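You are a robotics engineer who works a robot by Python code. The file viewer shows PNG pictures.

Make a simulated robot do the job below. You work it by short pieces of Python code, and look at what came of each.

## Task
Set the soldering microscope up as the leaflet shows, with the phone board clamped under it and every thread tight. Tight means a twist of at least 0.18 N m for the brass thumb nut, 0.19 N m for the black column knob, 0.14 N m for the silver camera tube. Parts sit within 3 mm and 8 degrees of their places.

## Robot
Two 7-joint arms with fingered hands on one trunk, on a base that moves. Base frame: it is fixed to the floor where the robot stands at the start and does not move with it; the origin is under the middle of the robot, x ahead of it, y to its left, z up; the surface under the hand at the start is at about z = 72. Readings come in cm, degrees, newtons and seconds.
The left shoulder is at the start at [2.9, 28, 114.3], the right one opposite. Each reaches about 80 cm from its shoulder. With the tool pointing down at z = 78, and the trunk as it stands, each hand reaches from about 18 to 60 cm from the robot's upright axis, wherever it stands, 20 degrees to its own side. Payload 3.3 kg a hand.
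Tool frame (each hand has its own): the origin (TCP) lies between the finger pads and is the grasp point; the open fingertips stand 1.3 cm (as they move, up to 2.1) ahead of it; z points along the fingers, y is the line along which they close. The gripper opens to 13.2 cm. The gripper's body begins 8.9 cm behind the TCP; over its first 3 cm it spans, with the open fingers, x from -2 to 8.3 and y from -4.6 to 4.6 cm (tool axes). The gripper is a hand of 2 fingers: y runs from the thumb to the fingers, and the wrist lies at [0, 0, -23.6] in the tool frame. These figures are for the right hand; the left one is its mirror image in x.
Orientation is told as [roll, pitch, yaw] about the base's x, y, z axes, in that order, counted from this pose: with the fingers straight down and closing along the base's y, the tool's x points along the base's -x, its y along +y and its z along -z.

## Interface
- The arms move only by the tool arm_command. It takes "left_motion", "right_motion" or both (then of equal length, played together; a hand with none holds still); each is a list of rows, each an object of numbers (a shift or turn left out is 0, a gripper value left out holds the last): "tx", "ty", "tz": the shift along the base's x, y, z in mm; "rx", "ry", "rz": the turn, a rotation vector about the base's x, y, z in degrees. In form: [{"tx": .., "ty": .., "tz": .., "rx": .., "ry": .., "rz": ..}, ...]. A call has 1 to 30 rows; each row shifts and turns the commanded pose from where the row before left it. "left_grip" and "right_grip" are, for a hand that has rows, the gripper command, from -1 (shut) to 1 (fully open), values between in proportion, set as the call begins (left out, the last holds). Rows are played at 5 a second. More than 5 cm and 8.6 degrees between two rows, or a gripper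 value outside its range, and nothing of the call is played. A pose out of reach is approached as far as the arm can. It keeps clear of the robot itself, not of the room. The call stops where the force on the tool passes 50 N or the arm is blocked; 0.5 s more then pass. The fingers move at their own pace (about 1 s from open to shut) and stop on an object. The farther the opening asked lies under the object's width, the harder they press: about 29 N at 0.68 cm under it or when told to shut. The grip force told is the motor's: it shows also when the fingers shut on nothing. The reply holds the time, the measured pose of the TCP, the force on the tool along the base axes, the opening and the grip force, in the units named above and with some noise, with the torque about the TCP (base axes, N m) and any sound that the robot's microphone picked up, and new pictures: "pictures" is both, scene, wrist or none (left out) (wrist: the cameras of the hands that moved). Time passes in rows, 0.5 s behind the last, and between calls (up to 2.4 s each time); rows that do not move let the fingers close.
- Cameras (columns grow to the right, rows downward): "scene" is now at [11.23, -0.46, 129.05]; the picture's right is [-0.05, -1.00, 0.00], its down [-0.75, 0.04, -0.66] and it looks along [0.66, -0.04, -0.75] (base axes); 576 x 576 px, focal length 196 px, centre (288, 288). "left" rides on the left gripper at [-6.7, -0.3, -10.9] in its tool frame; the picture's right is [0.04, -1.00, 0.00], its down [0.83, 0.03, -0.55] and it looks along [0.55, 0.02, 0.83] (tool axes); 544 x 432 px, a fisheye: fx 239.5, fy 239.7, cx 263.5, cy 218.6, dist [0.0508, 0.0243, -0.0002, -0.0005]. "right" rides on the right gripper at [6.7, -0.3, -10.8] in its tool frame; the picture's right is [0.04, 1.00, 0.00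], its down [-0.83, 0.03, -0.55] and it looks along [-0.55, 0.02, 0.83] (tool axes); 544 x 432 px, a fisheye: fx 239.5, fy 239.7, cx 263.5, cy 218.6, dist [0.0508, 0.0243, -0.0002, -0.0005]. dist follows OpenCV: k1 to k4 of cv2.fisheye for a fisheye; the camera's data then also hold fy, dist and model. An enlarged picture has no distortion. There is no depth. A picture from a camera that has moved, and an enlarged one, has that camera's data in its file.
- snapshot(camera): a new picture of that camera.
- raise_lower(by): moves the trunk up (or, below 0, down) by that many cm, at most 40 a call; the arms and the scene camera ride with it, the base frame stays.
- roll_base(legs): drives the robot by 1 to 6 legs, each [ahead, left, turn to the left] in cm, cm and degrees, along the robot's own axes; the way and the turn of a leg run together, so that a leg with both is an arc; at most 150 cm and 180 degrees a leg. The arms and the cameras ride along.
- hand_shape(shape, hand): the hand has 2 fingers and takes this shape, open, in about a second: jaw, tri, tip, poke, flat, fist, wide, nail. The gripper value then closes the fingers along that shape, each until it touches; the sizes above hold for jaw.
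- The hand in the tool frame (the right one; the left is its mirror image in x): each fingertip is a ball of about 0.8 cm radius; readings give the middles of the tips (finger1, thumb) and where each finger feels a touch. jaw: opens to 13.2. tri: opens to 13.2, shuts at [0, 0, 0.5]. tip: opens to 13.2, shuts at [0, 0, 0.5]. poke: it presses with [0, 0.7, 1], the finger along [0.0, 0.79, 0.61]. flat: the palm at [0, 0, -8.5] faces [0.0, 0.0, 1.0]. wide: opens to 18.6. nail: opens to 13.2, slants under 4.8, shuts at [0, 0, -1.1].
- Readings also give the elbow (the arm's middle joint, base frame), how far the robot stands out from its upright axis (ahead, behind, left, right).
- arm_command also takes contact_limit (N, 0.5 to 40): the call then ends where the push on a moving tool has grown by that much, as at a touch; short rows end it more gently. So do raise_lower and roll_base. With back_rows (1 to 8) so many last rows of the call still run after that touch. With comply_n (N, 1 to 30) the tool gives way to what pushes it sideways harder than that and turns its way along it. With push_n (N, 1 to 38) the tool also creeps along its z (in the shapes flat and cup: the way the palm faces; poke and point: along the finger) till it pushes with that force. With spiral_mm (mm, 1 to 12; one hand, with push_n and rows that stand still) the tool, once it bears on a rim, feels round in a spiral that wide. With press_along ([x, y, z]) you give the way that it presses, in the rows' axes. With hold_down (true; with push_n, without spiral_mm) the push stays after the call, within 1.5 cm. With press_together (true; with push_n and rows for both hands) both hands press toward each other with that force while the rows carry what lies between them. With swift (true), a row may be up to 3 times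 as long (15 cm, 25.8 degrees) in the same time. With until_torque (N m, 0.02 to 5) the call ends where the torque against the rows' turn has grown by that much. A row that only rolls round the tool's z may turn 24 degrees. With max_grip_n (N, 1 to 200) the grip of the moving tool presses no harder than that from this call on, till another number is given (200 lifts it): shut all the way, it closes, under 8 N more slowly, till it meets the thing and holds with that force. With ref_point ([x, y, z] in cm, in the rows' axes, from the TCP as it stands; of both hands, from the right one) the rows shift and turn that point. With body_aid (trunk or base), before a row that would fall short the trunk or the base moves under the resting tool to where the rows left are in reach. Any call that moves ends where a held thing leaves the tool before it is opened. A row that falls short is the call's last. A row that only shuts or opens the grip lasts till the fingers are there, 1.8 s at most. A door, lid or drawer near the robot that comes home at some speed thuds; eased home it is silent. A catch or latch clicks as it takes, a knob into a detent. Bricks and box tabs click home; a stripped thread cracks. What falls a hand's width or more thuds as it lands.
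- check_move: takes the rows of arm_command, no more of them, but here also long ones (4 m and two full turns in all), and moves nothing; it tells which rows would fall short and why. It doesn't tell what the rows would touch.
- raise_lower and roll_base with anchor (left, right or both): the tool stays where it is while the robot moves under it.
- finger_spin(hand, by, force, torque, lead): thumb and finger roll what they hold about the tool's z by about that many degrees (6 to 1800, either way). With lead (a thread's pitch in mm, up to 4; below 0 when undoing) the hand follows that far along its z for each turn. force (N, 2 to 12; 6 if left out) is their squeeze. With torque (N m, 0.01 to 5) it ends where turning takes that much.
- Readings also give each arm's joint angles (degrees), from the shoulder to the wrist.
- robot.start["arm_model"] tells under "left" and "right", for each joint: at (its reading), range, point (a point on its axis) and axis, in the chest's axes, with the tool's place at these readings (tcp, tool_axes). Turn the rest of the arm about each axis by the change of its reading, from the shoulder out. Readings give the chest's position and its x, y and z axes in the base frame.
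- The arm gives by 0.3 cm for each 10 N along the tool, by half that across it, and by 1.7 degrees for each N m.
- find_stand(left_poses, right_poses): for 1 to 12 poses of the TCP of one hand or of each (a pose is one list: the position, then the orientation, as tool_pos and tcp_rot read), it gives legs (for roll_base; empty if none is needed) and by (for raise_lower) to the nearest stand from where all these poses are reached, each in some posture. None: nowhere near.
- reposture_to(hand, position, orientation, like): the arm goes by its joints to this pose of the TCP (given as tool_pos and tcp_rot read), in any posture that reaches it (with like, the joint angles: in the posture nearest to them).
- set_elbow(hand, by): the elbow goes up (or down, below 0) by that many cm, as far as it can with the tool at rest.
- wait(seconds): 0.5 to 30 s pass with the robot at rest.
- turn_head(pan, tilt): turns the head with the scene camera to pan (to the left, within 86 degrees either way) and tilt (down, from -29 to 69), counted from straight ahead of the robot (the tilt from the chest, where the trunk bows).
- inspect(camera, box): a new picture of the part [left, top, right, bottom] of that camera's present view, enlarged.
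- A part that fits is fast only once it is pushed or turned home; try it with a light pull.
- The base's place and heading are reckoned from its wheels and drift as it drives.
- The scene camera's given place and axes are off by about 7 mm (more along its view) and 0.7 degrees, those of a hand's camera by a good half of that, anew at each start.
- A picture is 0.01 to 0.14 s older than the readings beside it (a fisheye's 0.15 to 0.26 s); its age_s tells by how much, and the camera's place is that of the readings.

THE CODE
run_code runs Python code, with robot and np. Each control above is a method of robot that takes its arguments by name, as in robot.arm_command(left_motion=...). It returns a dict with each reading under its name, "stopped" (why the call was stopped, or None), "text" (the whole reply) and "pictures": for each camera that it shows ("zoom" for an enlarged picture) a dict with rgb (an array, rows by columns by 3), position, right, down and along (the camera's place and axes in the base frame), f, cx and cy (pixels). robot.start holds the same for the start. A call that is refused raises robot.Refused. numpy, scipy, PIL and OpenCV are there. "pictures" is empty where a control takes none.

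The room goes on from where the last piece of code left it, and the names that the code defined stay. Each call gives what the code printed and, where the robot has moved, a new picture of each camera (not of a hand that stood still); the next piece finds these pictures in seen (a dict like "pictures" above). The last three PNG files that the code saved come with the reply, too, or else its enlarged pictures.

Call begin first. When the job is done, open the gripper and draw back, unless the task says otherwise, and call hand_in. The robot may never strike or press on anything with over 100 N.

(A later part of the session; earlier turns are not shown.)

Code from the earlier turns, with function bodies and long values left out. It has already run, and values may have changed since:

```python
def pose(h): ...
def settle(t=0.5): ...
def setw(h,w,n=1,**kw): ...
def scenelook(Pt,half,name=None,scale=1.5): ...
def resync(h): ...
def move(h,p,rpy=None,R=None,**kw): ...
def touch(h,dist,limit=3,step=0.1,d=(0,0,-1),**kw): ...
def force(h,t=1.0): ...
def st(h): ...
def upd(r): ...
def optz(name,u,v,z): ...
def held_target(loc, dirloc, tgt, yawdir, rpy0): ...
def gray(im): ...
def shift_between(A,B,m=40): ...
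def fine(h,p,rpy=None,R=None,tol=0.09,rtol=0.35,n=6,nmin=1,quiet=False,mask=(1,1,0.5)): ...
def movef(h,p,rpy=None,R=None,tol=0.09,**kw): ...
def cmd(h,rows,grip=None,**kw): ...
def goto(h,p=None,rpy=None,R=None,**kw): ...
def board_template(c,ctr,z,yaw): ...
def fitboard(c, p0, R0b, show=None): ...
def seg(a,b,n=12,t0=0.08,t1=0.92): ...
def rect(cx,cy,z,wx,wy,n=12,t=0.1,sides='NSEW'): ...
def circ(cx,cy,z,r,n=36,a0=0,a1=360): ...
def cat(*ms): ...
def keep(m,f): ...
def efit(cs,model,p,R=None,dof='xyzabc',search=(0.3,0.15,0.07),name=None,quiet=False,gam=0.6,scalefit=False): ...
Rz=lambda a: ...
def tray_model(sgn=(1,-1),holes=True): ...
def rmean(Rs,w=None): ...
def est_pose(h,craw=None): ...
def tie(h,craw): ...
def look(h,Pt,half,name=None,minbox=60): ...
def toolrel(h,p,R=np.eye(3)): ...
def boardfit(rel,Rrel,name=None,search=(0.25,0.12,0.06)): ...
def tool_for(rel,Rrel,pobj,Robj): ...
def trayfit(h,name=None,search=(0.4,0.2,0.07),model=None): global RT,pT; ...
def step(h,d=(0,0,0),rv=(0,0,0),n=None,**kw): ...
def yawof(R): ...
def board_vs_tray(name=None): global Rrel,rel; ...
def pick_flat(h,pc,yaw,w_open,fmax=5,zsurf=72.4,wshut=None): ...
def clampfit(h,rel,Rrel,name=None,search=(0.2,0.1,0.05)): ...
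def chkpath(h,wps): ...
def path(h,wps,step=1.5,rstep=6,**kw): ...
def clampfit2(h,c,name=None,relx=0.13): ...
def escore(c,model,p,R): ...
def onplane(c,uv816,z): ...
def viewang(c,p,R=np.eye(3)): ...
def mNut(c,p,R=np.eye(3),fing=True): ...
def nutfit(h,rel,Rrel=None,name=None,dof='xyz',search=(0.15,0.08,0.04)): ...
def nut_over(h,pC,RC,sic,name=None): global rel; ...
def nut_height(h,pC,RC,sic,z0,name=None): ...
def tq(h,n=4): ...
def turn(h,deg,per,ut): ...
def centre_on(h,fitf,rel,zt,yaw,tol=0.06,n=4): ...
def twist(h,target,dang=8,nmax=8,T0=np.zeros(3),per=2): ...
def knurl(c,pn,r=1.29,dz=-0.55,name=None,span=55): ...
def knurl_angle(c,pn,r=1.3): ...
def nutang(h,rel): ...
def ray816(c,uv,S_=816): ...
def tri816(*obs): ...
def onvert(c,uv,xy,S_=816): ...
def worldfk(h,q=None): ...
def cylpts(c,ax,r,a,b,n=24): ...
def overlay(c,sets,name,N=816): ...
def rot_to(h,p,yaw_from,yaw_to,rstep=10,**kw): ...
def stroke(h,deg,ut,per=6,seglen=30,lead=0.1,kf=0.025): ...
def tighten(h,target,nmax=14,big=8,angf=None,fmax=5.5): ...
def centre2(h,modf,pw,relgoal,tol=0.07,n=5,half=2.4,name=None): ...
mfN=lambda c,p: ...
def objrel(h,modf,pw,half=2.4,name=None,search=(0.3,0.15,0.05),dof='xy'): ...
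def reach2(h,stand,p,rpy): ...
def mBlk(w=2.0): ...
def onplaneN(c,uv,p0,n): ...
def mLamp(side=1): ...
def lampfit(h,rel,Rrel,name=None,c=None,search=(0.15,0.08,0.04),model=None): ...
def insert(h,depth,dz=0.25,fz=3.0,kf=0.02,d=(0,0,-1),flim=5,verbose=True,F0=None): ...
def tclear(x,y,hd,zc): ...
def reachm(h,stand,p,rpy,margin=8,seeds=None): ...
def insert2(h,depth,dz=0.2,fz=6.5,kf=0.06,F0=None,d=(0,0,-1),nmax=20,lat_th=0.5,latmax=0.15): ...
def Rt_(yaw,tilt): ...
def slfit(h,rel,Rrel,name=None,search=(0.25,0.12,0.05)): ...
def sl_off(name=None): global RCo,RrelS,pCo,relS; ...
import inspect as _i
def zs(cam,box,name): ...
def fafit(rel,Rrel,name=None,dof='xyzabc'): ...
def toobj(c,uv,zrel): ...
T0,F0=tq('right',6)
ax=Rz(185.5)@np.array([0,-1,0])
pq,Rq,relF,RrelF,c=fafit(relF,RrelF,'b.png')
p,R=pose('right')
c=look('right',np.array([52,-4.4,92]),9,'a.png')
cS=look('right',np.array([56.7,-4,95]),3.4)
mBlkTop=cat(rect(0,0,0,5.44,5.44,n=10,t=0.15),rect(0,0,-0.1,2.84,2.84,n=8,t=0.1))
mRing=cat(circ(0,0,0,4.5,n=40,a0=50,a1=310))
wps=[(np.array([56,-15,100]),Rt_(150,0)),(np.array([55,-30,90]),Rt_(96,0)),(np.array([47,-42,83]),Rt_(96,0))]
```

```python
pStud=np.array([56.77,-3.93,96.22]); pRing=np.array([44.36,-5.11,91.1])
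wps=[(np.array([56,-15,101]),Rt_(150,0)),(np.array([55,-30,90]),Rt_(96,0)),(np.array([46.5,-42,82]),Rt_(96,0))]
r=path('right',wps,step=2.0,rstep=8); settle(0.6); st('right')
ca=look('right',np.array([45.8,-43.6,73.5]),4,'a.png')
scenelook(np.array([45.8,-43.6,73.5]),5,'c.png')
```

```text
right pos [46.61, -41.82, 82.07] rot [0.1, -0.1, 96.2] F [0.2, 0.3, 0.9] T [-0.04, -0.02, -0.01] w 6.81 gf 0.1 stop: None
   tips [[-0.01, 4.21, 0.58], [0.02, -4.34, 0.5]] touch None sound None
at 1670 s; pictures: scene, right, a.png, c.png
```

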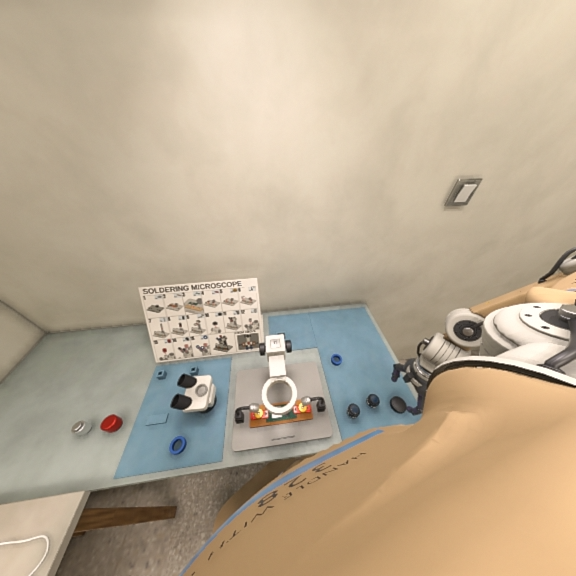

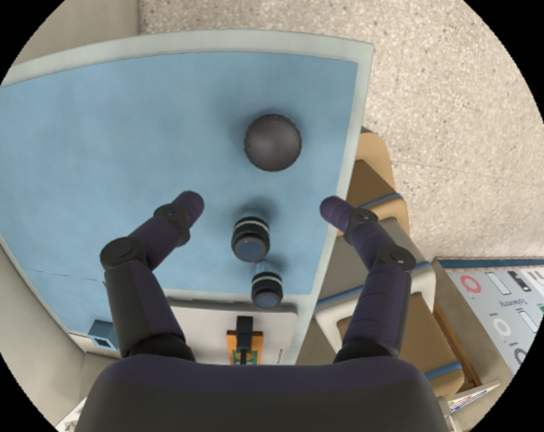

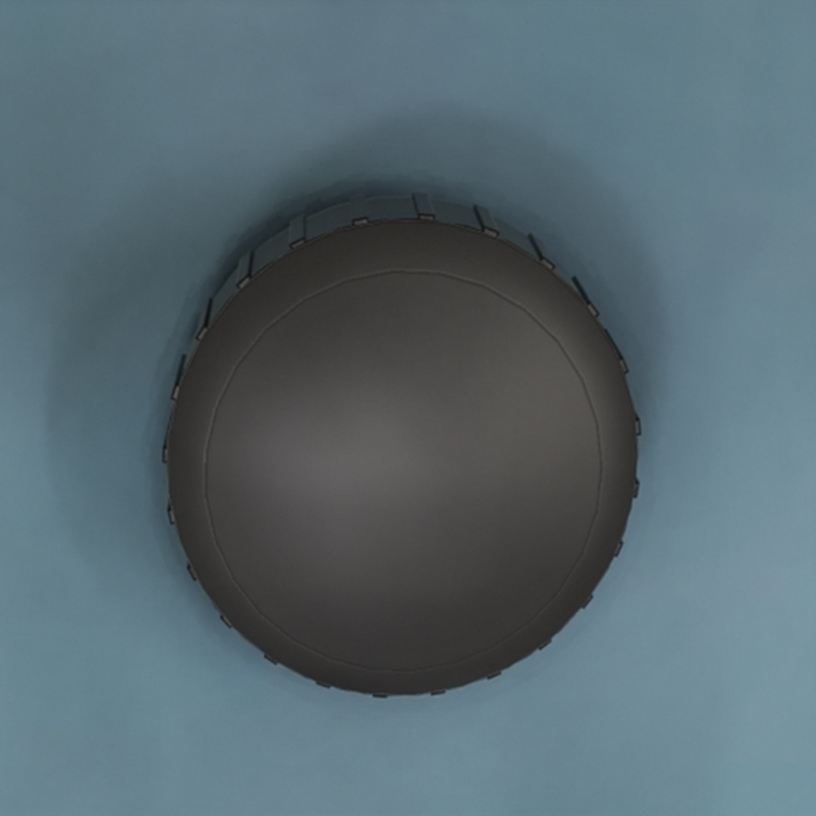

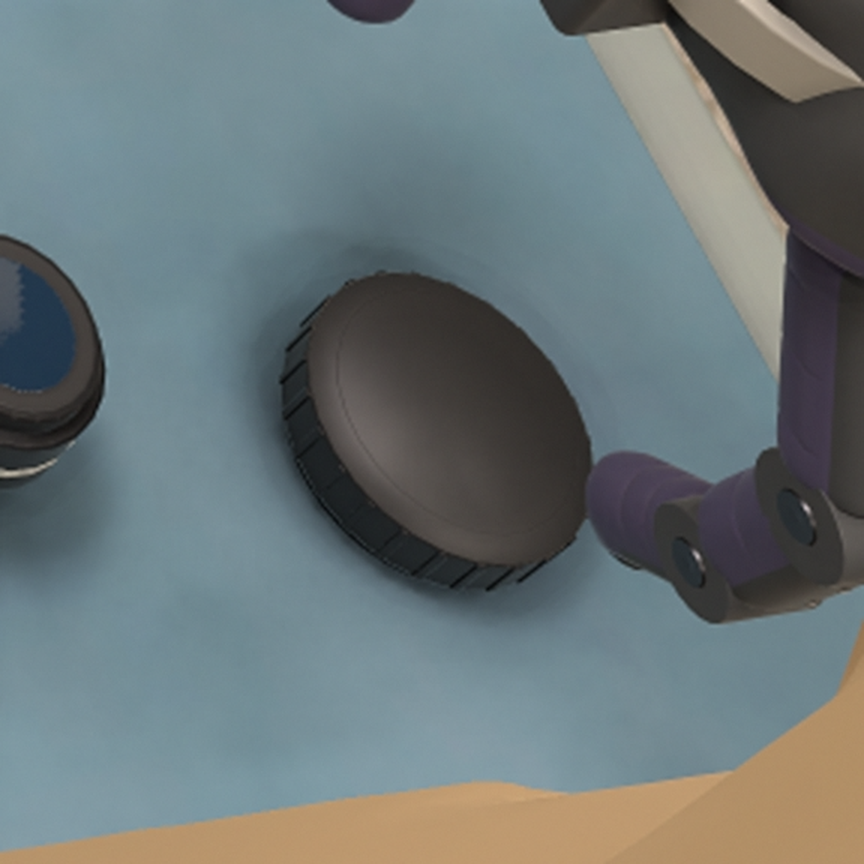

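```python
r=move('right',np.array([45.9,-43.6,77.5]),[0,0,96]); settle(0.6); st('right')
cb=look('right',np.array([45.8,-43.6,73.5]),3.5,'a.png')
mK=cat(circ(0,0,0,2.3,n=40))
pKn,_R,*_=efit([ca],mK,np.array([45.8,-43.2,74.0]),np.eye(3),dof='xys',search=(0.5,0.25,0.1),name='b.png')
pKn,_R,*_=efit([ca,cb],mK,pKn,np.eye(3),dof='xyzs',name='c.png')
```

```text
right pos [45.6, -43.68, 77.79] rot [0.1, -0.1, 96.2] F [0.8, -0.1, -0.4] T [0.01, 0.05, 0.01] w 6.81 gf 0.0 stop: None
   tips [[-0.01, 4.21, 0.58], [0.02, -4.34, 0.5]] touch None sound None
fit [ 45.863 -43.444  74.   ] rpy [0. 0. 0.] sc 1.053 inl 26/40 med 0.021
fit [ 45.929 -43.56   74.432] rpy [0. 0. 0.] sc 1.035 inl 37/80 med 0.020
at 1671 s; pictures: scene, right, a.png, b.png, c.png
```

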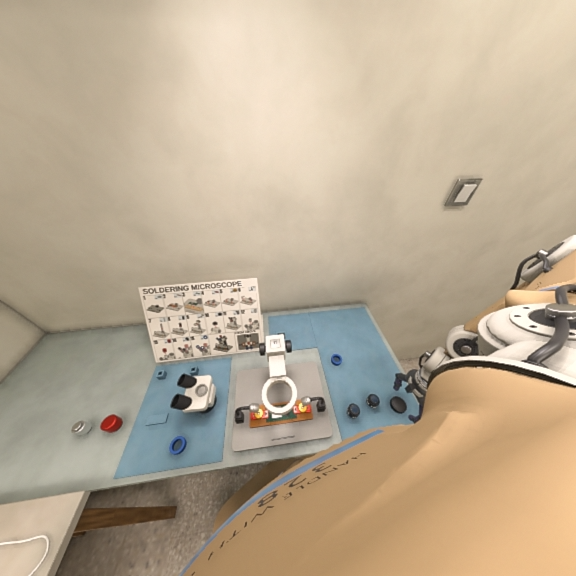

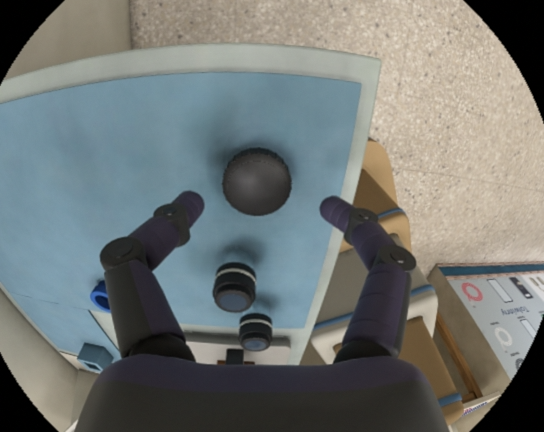

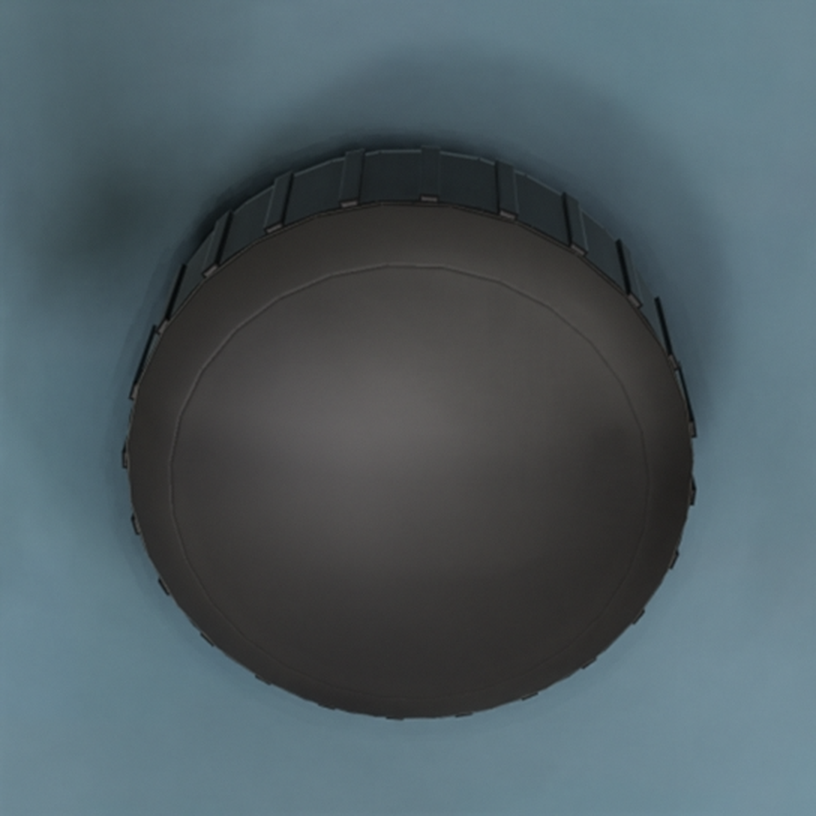

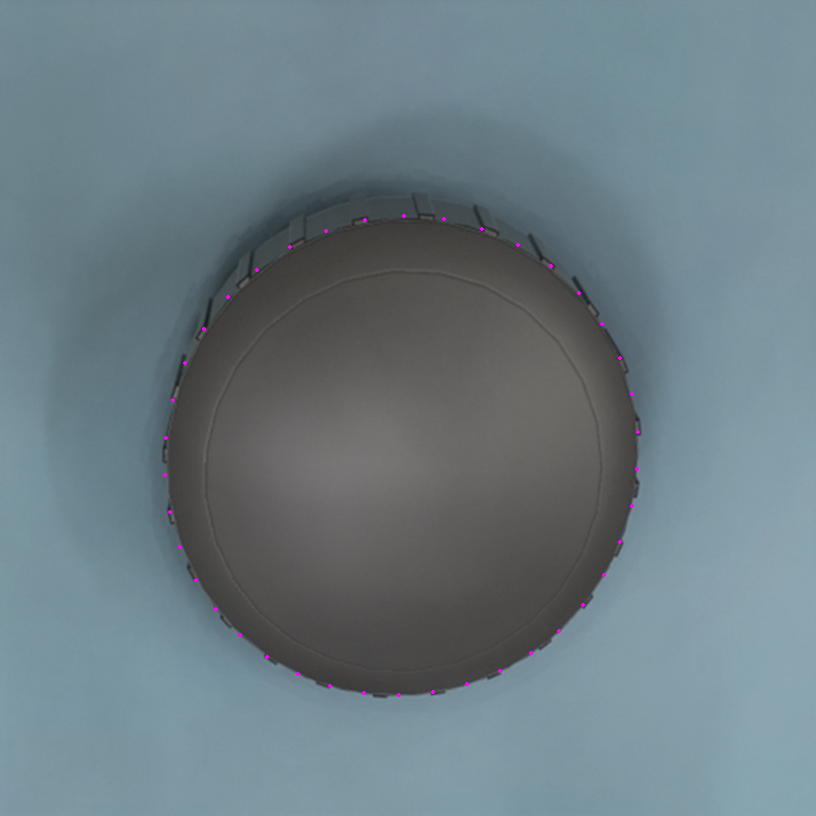

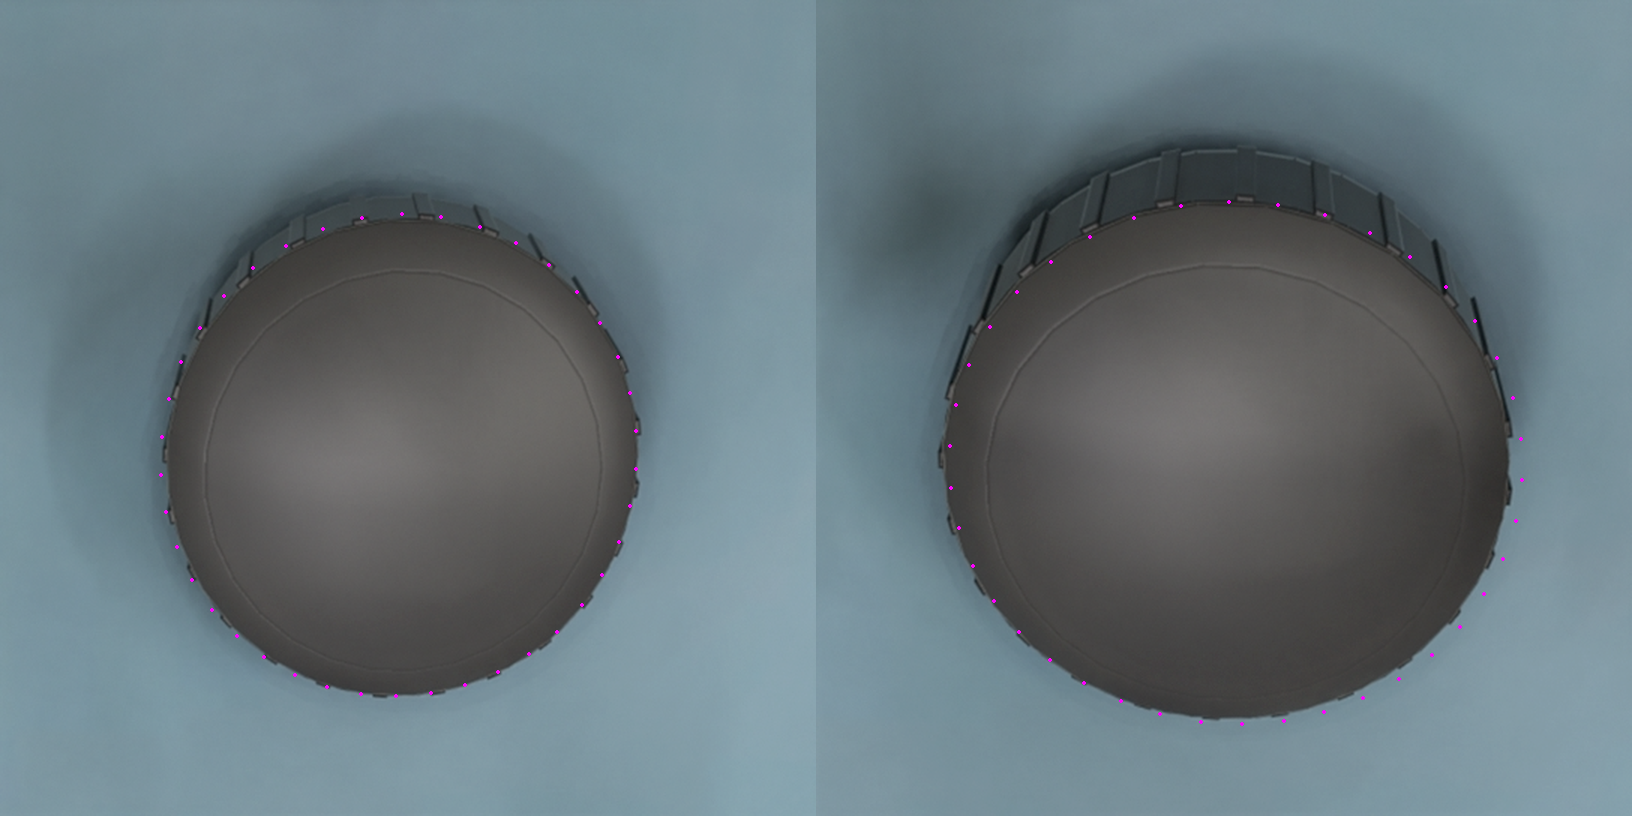

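```python
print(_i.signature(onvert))
for zb in [72.45,72.6]:
    b=onplane(cb,(430,147),zb); 
    for z in [73.6,73.8,74.0,74.2]: print(zb,b,z,onplane(cb,(430,195),z))
for z in [73.8,74.0]:
    q,_R,*_=efit([cb],mK,np.array([45.95,-43.45,z]),np.eye(3),dof='xys',search=(0.3,0.15,0.07),name='b.png')
    q,_R,*_=efit([ca],mK,np.array([45.9,-43.45,z]),np.eye(3),dof='xys',search=(0.3,0.15,0.07))
```

```text
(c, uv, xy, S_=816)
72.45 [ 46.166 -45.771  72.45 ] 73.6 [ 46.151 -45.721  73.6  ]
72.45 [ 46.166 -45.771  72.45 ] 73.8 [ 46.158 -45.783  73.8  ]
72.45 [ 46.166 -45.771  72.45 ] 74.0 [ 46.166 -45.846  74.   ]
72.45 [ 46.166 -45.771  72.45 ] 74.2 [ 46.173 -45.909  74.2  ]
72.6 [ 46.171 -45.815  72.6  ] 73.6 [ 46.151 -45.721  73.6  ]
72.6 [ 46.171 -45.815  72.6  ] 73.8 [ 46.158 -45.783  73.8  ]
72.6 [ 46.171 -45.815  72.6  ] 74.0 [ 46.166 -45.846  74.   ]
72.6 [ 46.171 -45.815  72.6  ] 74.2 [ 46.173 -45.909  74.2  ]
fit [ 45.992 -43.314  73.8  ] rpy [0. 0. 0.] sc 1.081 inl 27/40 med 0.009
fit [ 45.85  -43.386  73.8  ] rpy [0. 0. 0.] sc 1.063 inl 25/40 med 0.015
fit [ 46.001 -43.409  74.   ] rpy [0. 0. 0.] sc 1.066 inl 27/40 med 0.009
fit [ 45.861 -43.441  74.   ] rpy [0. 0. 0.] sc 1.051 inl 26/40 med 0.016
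at 1671 s; pictures: b.png
```

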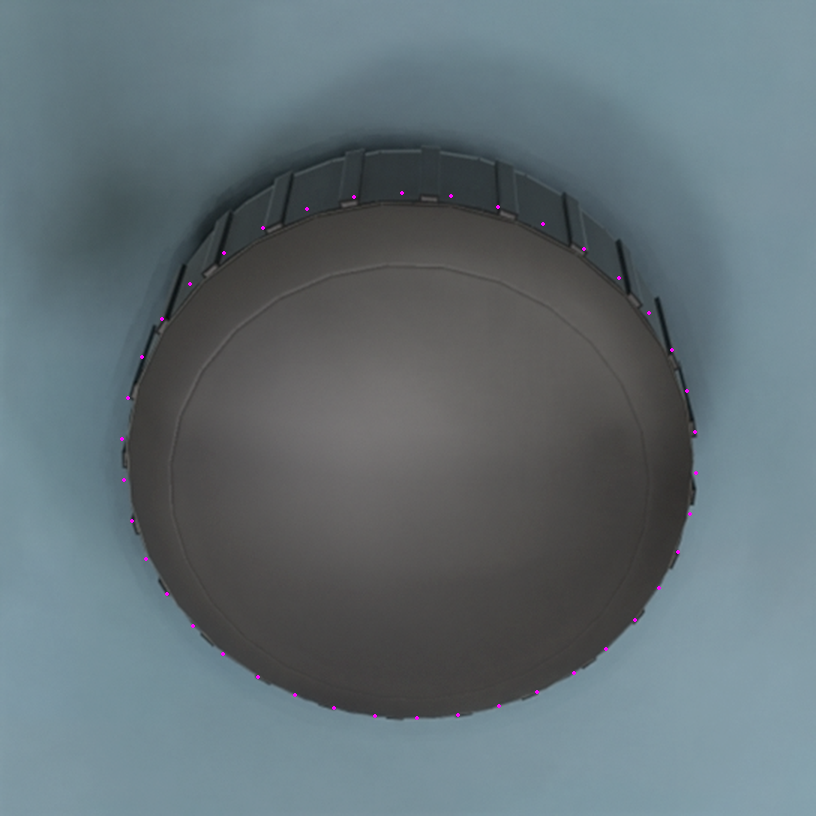

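```python
mK=cat(circ(0,0,0,2.43,n=48))
r=movef('right',np.array([46.0,-43.36,75.0]),[0,0,96]); 
r=cmd('right',[{'tz':-1.5}]*10,contact_limit=2.0); st('right')
zt=pose('right')[0][2]
r=cmd('right',[{'tz':1.0},{'tz':0.8},{}]); settle(0.5); st('right')
cb=look('right',np.array([46,-43.4,73.6]),3.8)
q,_R,*_=efit([cb],mK,np.array([46.0,-43.36,73.9]),np.eye(3),dof='xyz',search=(0.3,0.15,0.07),name='b.png')
print(toolrel('right',q)[0])
scenelook(np.array([45.8,-43.6,73.5]),5,'c.png')
```

```text
fine 2 [ 0.08 -0.02  0.05] [-0.099 -0.01   0.4  ] F [-1.0, 0.3, -1.2]
right pos [46.16, -43.43, 73.75] rot [0.1, 0.3, 96.1] F [0.0, 0.4, 0.2] T [-0.01, -0.01, -0.01] w 6.79 gf 0.0 stop: stopped in row 9 (right hand): the force on the tool changed by as much as was asked; the commanded pose now lies on the row's line, as far along as the tool got
   tips [[-0.01, 4.21, 0.58], [0.02, -4.34, 0.5]] touch [[-0.41, 4.33, 1.37], None] sound None
right pos [46.17, -43.43, 73.91] rot [0.1, 0.3, 96.1] F [0.1, -0.2, 0.0] T [-0.01, -0.05, 0.02] w 6.81 gf 0.0 stop: None
   tips [[-0.01, 4.21, 0.58], [0.02, -4.34, 0.5]] touch None sound None
fit [ 45.804 -43.386  73.955] rpy [0. 0. 0.] sc 1.000 inl 34/48 med 0.006
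[-0.09   0.419 -0.015]
at 1677 s; pictures: scene, right, b.png, c.png
```

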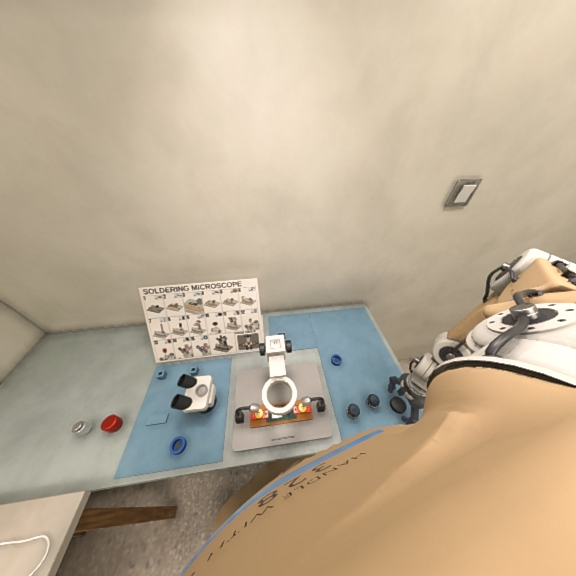

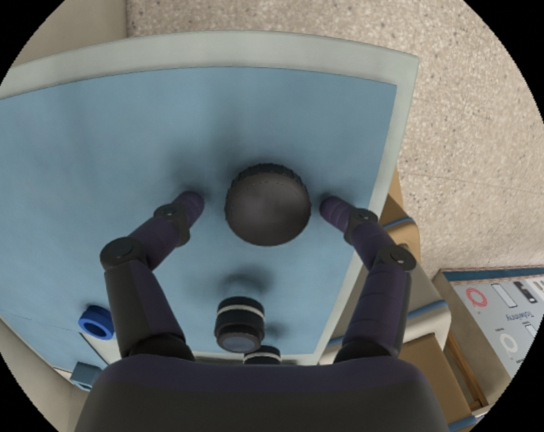

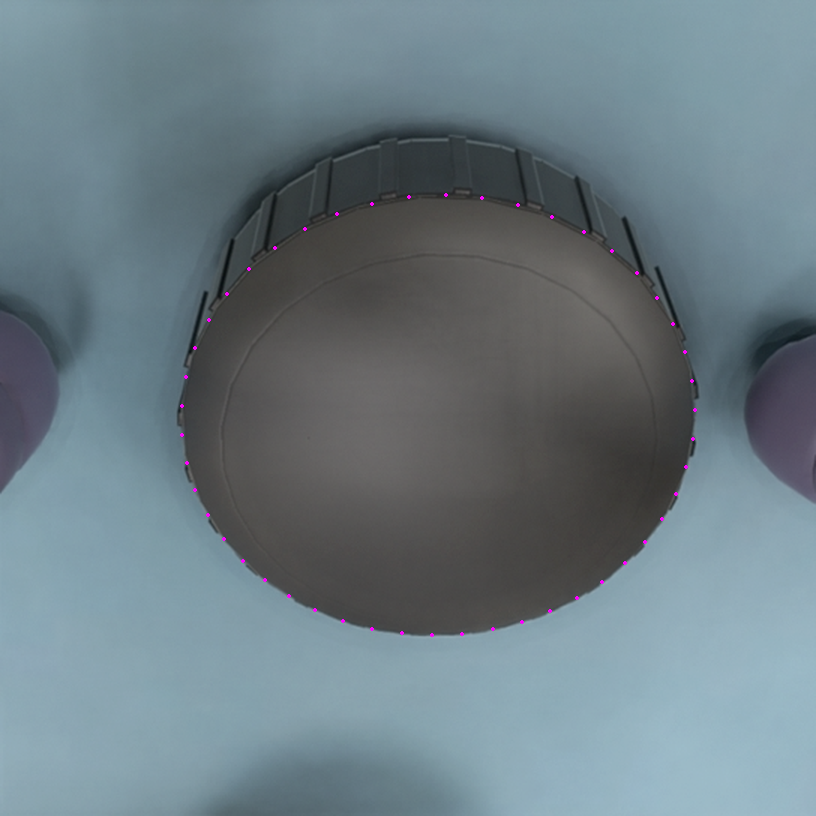

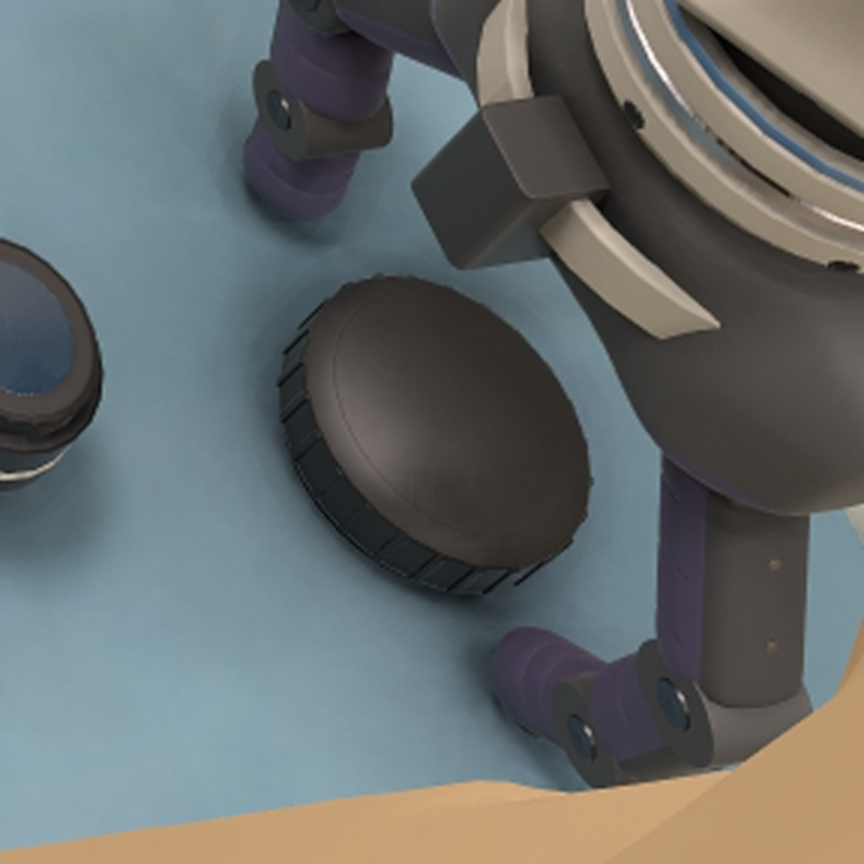

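```python
def circrel(h,model,pw,half=3.8,dof='xy',name=None,search=(0.3,0.15,0.07)):
    c=look(h,pw,half)
    q,_R,*_=efit([c],model,pw,np.eye(3),dof=dof,search=search,name=name,quiet=True)
    return q,toolrel(h,q)[0]
def centre3(h,model,pw,goal=(0,0),tol=0.06,n=5,half=3.8,name=None):
    for i in range(n):
        q,rel=circrel(h,model,pw,half,name=name); pw=q
        e=rel[:2]-np.array(goal); print(' rel',rel,'obj',q)
        if np.linalg.norm(e)<tol or i==n-1: break
        p,R=pose(h); d=R@np.array([e[0],e[1],0])
        cmd(h,[{'tx':d[0]*9,'ty':d[1]*9},{},{}])
    return q,rel
q,rel=centre3('right',mK,q)
r=setw('right',5.6,n=2)
r=cmd('right',[{}]*4,grip=-1,max_grip_n=14); st('right')
q,rel=circrel('right',mK,q,dof='xyz'); print(q,rel)
p,R=pose('right')
r=path('right',[(p+np.array([0,0,3]),R)],step=0.6); settle(0.5); st('right')
p,R=pose('right'); q,relK=circrel('right',mK,p+R@rel,dof='xyz',name='a.png'); print(q,relK)
print(tq('right',6))
scenelook(np.array([45.8,-43.6,75.5]),5,'c.png')
```

```text
rel [-0.089  0.418 -0.015] obj [ 45.804 -43.387  73.955]
 rel [0.023 0.012 0.023] obj [ 45.762 -43.309  73.955]
right pos [45.71, -43.29, 73.98] rot [0.1, 0.3, 96.1] F [0.1, 0.1, -0.5] T [0.02, -0.01, 0.03] w 4.08 gf 14.0 stop: None
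   tips [[-0.07, 2.87, 0.44], [0.0, -2.92, 0.55]] touch [[0.04, 2.34, 0.41], [0.11, -2.35, 0.5]] sound None
[ 45.645 -43.46   74.077] [ 0.147  0.149 -0.104]
right pos [45.63, -43.33, 76.99] rot [0.1, 0.3, 96.1] F [-0.1, 0.3, -0.5] T [0.01, 0.0, 0.0] w 4.08 gf 14.4 stop: None
   tips [[-0.07, 2.87, 0.44], [0.0, -2.92, 0.55]] touch [[0.06, 2.39, 0.51], [0.17, -2.37, 0.53]] sound None
[ 45.575 -43.492  77.144] [ 0.172  0.141 -0.133]
(array([ 0.003,  0.005, -0.017]), array([-0.1  ,  0.017, -0.183]))
at 1686 s; pictures: scene, right, a.png, c.png
```

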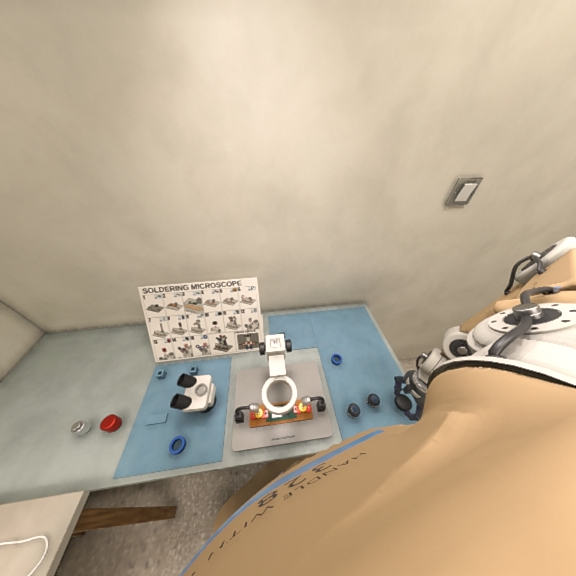

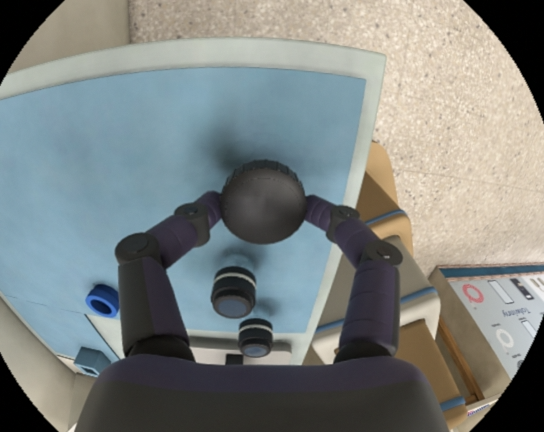

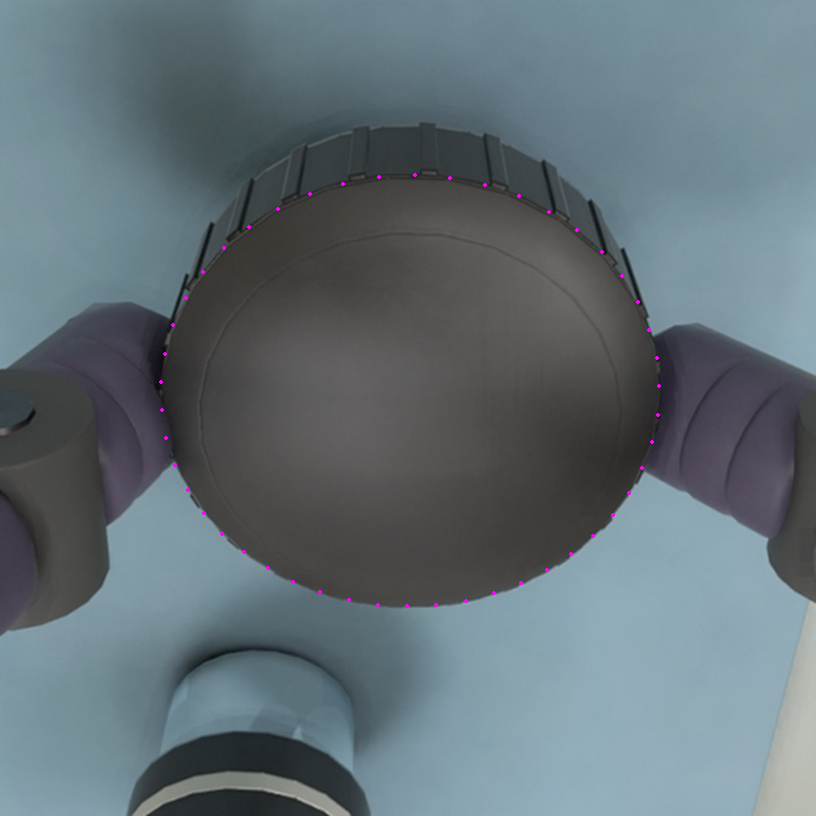

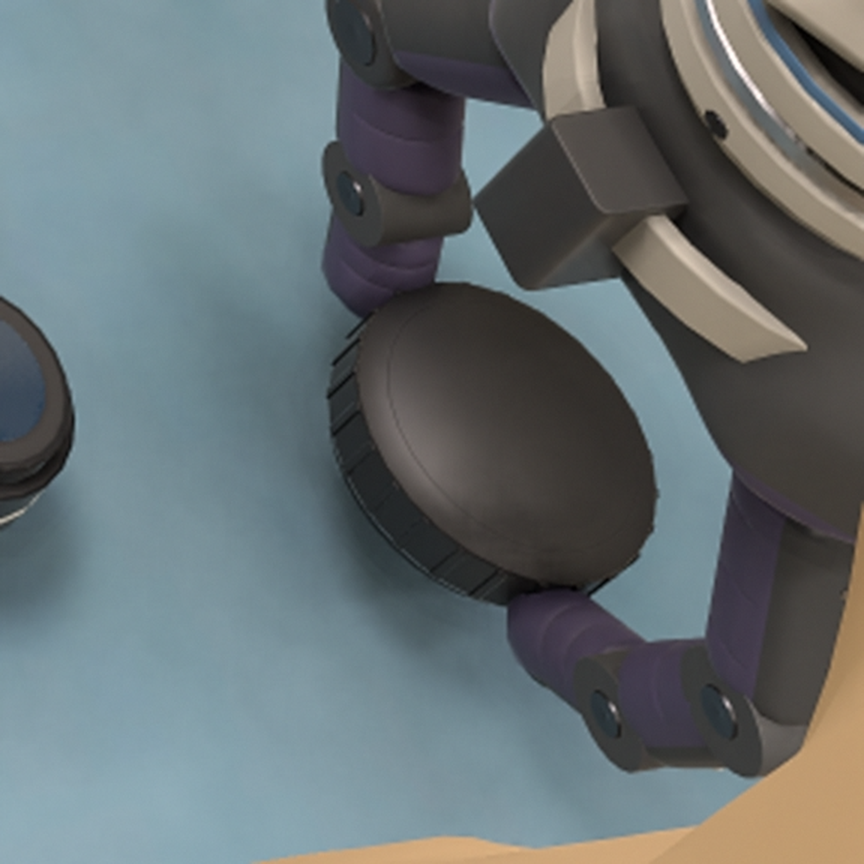

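```python
def knobmodel(yawcam,zb=-1.42):
    # bottom arc faces the camera
    return cat(circ(0,0,0,2.43,n=48),circ(0,0,zb,2.41,n=24,a0=yawcam-42,a1=yawcam+42))
for zb in [-1.3,-1.42,-1.55]:
    q,Q,*_=efit([cb],knobmodel(276,zb),np.array([45.804,-43.386,73.955]),np.eye(3),dof='xyzab',search=(0.15,0.07,0.04),name='a.png')
p,R=pose('right'); c=look('right',p+R@relK,3.8)
for zb in [-1.3,-1.42,-1.55]:
    q,Q,*_=efit([c],knobmodel(276,zb),p+R@relK,np.eye(3),dof='xyzab',search=(0.15,0.07,0.04),name='b.png')
```

```text
fit [ 45.858 -43.476  74.158] rpy [-2.29  0.17 -0.01] sc 1.000 inl 52/72 med 0.009
fit [ 45.837 -43.436  74.074] rpy [-1.74  0.7  -0.01] sc 1.000 inl 55/72 med 0.009
fit [ 45.818 -43.361  73.94 ] rpy [-0.42  0.77 -0.  ] sc 1.000 inl 55/72 med 0.006
fit [ 45.583 -43.514  77.145] rpy [ 0.49  0.41 -0.  ] sc 1.000 inl 57/72 med 0.006
fit [ 45.58  -43.46   77.131] rpy [-0.78  0.64 -0.  ] sc 1.000 inl 59/72 med 0.006
fit [ 45.585 -43.439  77.093] rpy [-0.38  0.78 -0.01] sc 1.000 inl 51/72 med 0.009
at 1686 s; pictures: a.png, b.png
```

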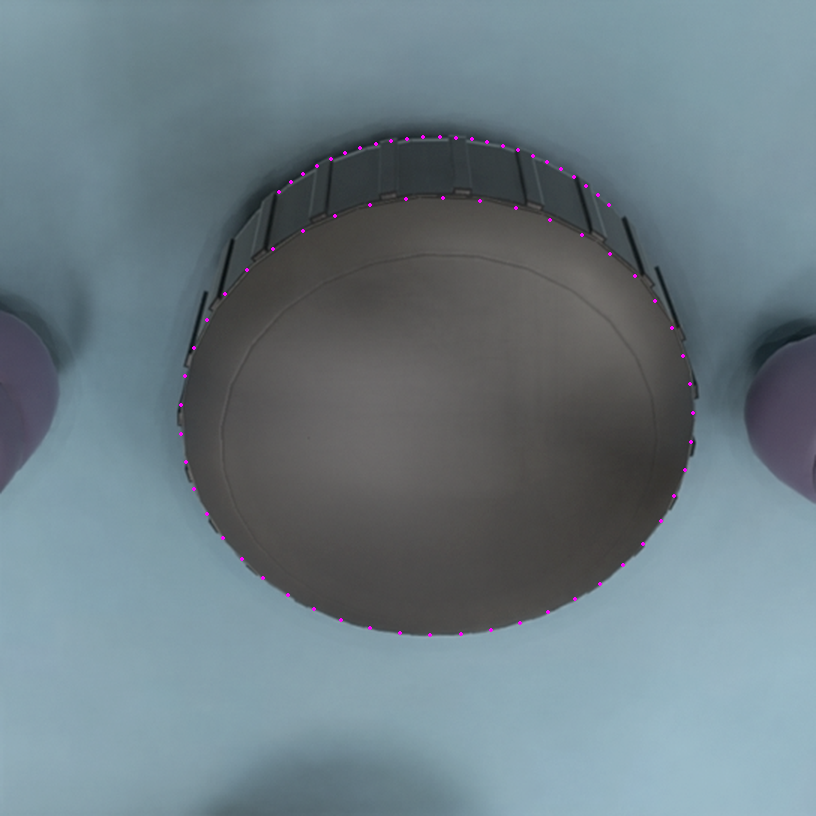

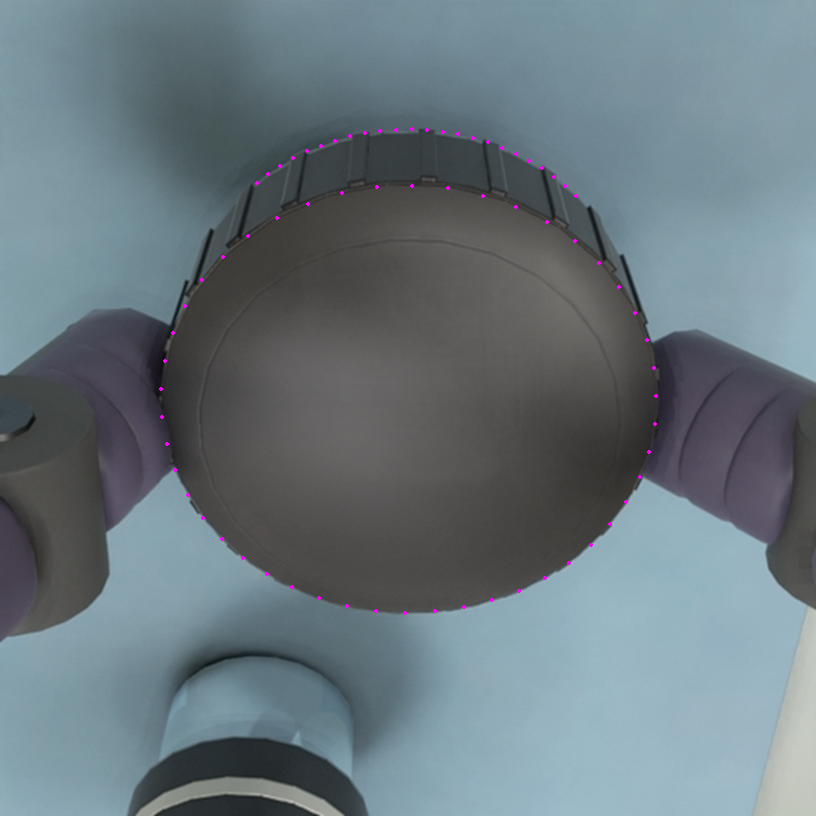

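```python
relK=np.array([0.14,0.14,-0.1])
wps=[(np.array([47,-42,84]),Rt_(96,0)),(np.array([56,-29,91]),Rt_(120,0)),(np.array([58,-16,100]),Rt_(185.5,0)),(np.array([56.6,-3.8,99.5]),Rt_(185.5,0))]
print(chkpath('right',wps))
r=path('right',wps,step=1.6,rstep=7); settle(0.6); st('right')
p,R=pose('right'); q,relK=circrel('right',mK,p+R@relK,dof='xyz',name='a.png'); print(q,relK)
c=look('right',np.array([56.77,-3.93,95.5]),4.5,'b.png')
scenelook(np.array([56.7,-3.9,97]),6,'c.png')
```

```text
(9, 'every row is in reach\nright fingertips at the last pose, as now bent (base frame): [[56.8, -6.7, 99.1], [56.3, -0.9, 99.1]]')
right pos [56.65, -3.87, 99.64] rot [-0.5, -0.3, -174.6] F [0.8, -0.7, -1.0] T [-0.01, -0.01, -0.02] w 4.07 gf 14.2 stop: None
   tips [[-0.03, 2.75, 0.47], [0.0, -2.92, 0.55]] touch [[0.12, 2.43, 0.53], [0.09, -2.27, 0.49]] sound None
[57.034 -3.926 99.974] [ 0.321  0.12  -0.263]
at 1695 s; pictures: scene, right, a.png, b.png, c.png
```

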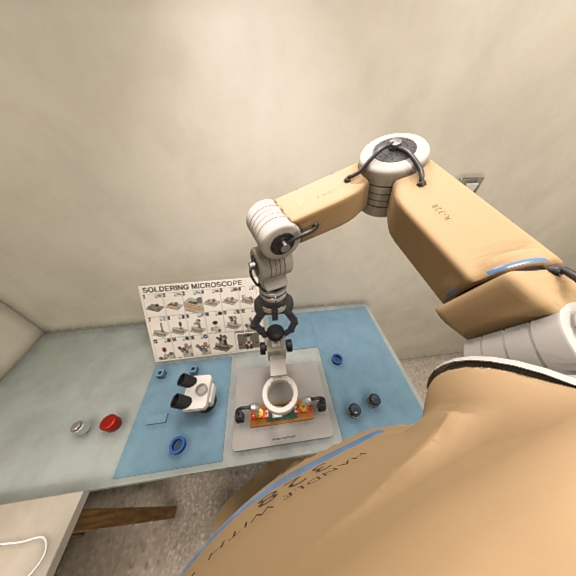

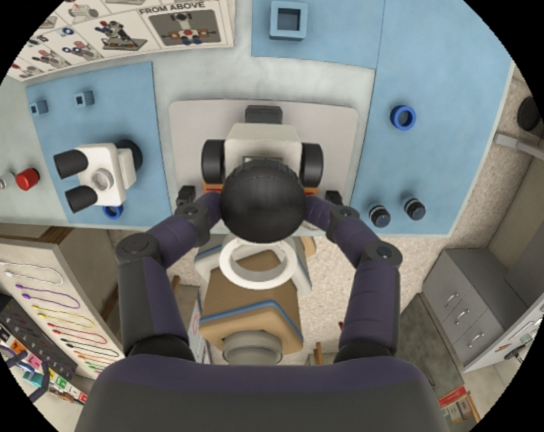

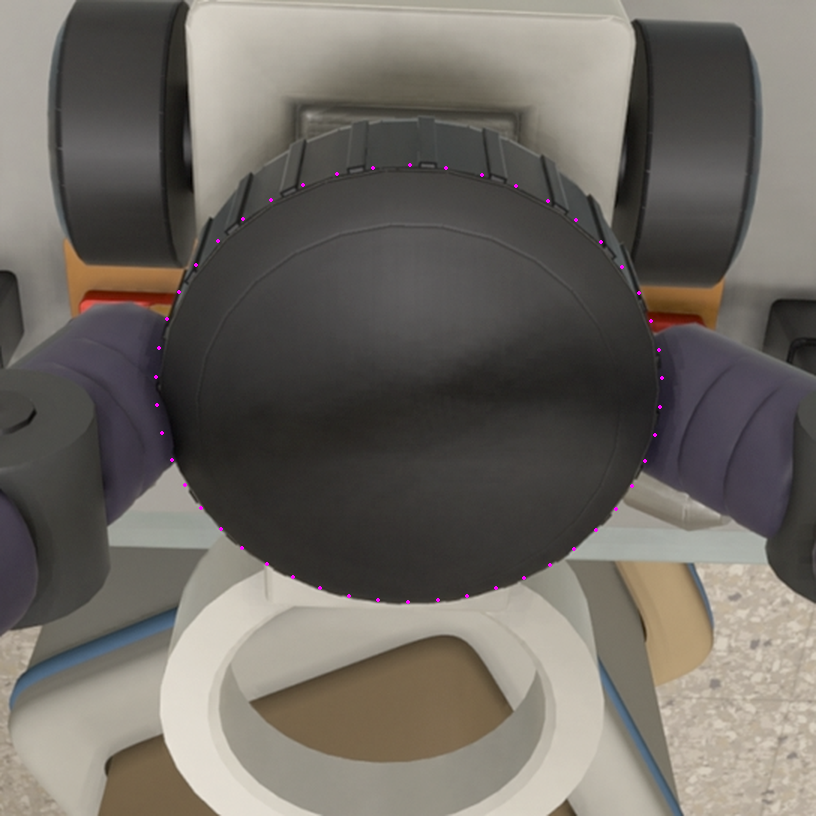

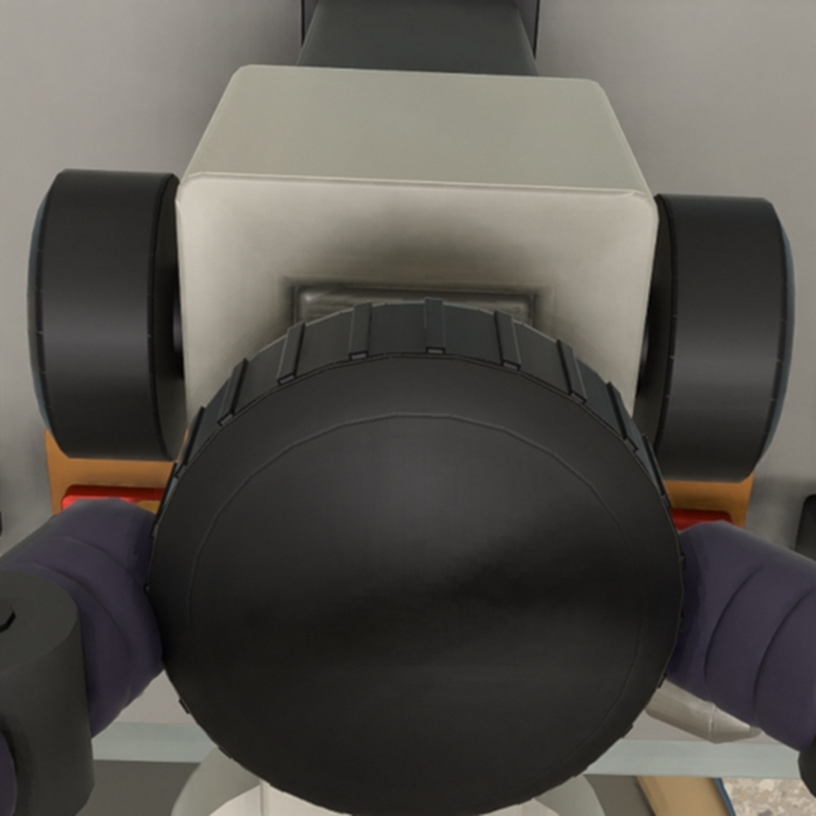

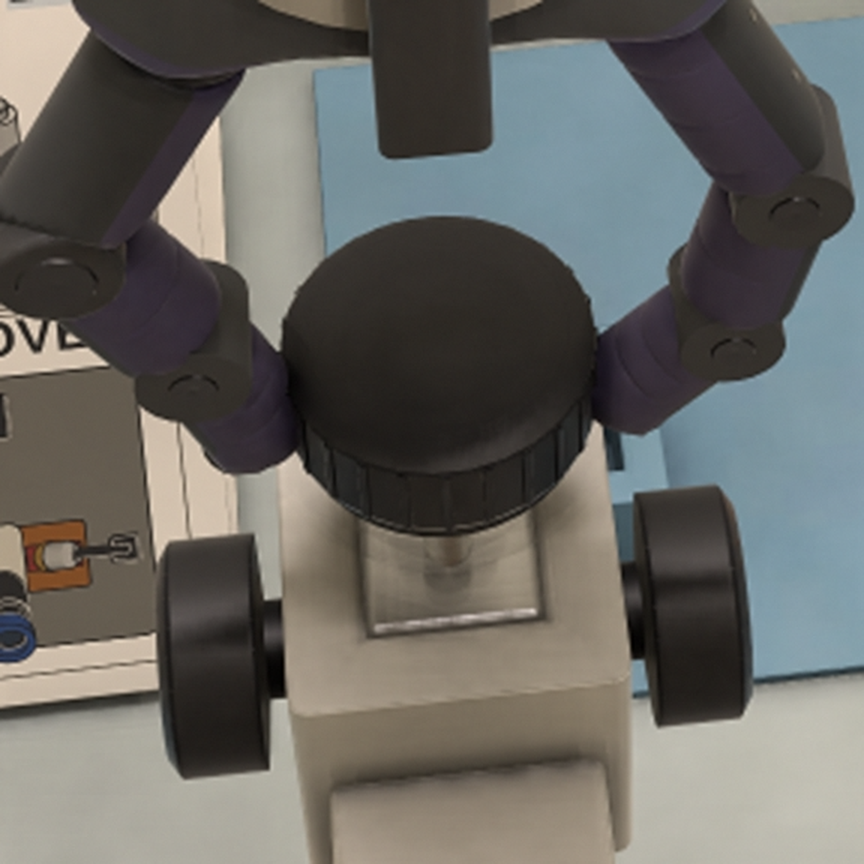

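```python
mBlkB=cat(seg([2.72,-2.72,0],[2.72,2.72,0],n=16,t0=0.12,t1=0.88),seg([2.72,-2.72,0],[0,-2.72,0],n=10,t0=0.15,t1=1),seg([2.72,2.72,0],[0,2.72,0],n=10,t0=0.15,t1=1))
def knob_vs_block(name=None,zrel=-0.08):
    global relK
    p,R=pose('right')
    c=look('right',np.array([57.2,-3.9,95.6]),4.5)
    qb,Qb,*_=efit([c],mBlkB,np.array([56.76,-3.93,94.64]),Rz(5.5),dof='xy',search=(0.3,0.15,0.07),name=name,quiet=True)
    relK=np.array([relK[0],relK[1],zrel])
    q,rel=circrel('right',mK,p+R@relK,dof='xy'); relK=rel
    print('block',qb,'knob',q,'rel',rel,'d',(qb-q)[:2])
    return (qb-q)[:2]
relK=np.array([0.2,0.12,-0.08])
d=knob_vs_block('a.png')
p,R=pose('right')
r=path('right',[(np.array([p[0]+d[0],p[1]+d[1],98.05]),Rt_(185.5,0))],step=0.4,contact_limit=3); settle(0.6); st('right')
for i in range(4):
    d=knob_vs_block('b.png')
    if np.linalg.norm(d)<0.06: break
    cmd('right',[{'tx':d[0]*9,'ty':d[1]*9},{},{}])
scenelook(np.array([56.7,-3.9,96.5]),5,'c.png')
```

```text
block [56.623 -3.898 94.64 ] knob [56.94  -3.946 99.718] rel [ 0.227  0.133 -0.006] d [-0.317  0.048]
right pos [56.27, -3.94, 98.03] rot [0.4, 0.2, -174.5] F [-0.7, 0.6, -0.6] T [-0.02, 0.0, -0.03] w 4.07 gf 13.6 stop: None
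   tips [[-0.03, 2.75, 0.47], [0.0, -2.92, 0.55]] touch [[0.08, 2.43, 0.48], [0.16, -2.3, 0.49]] sound None
block [56.606 -4.009 94.64 ] knob [56.591 -3.961 98.112] rel [ 0.241  0.124 -0.068] d [ 0.014 -0.048]
at 1697 s; pictures: scene, right, a.png, b.png, c.png
```

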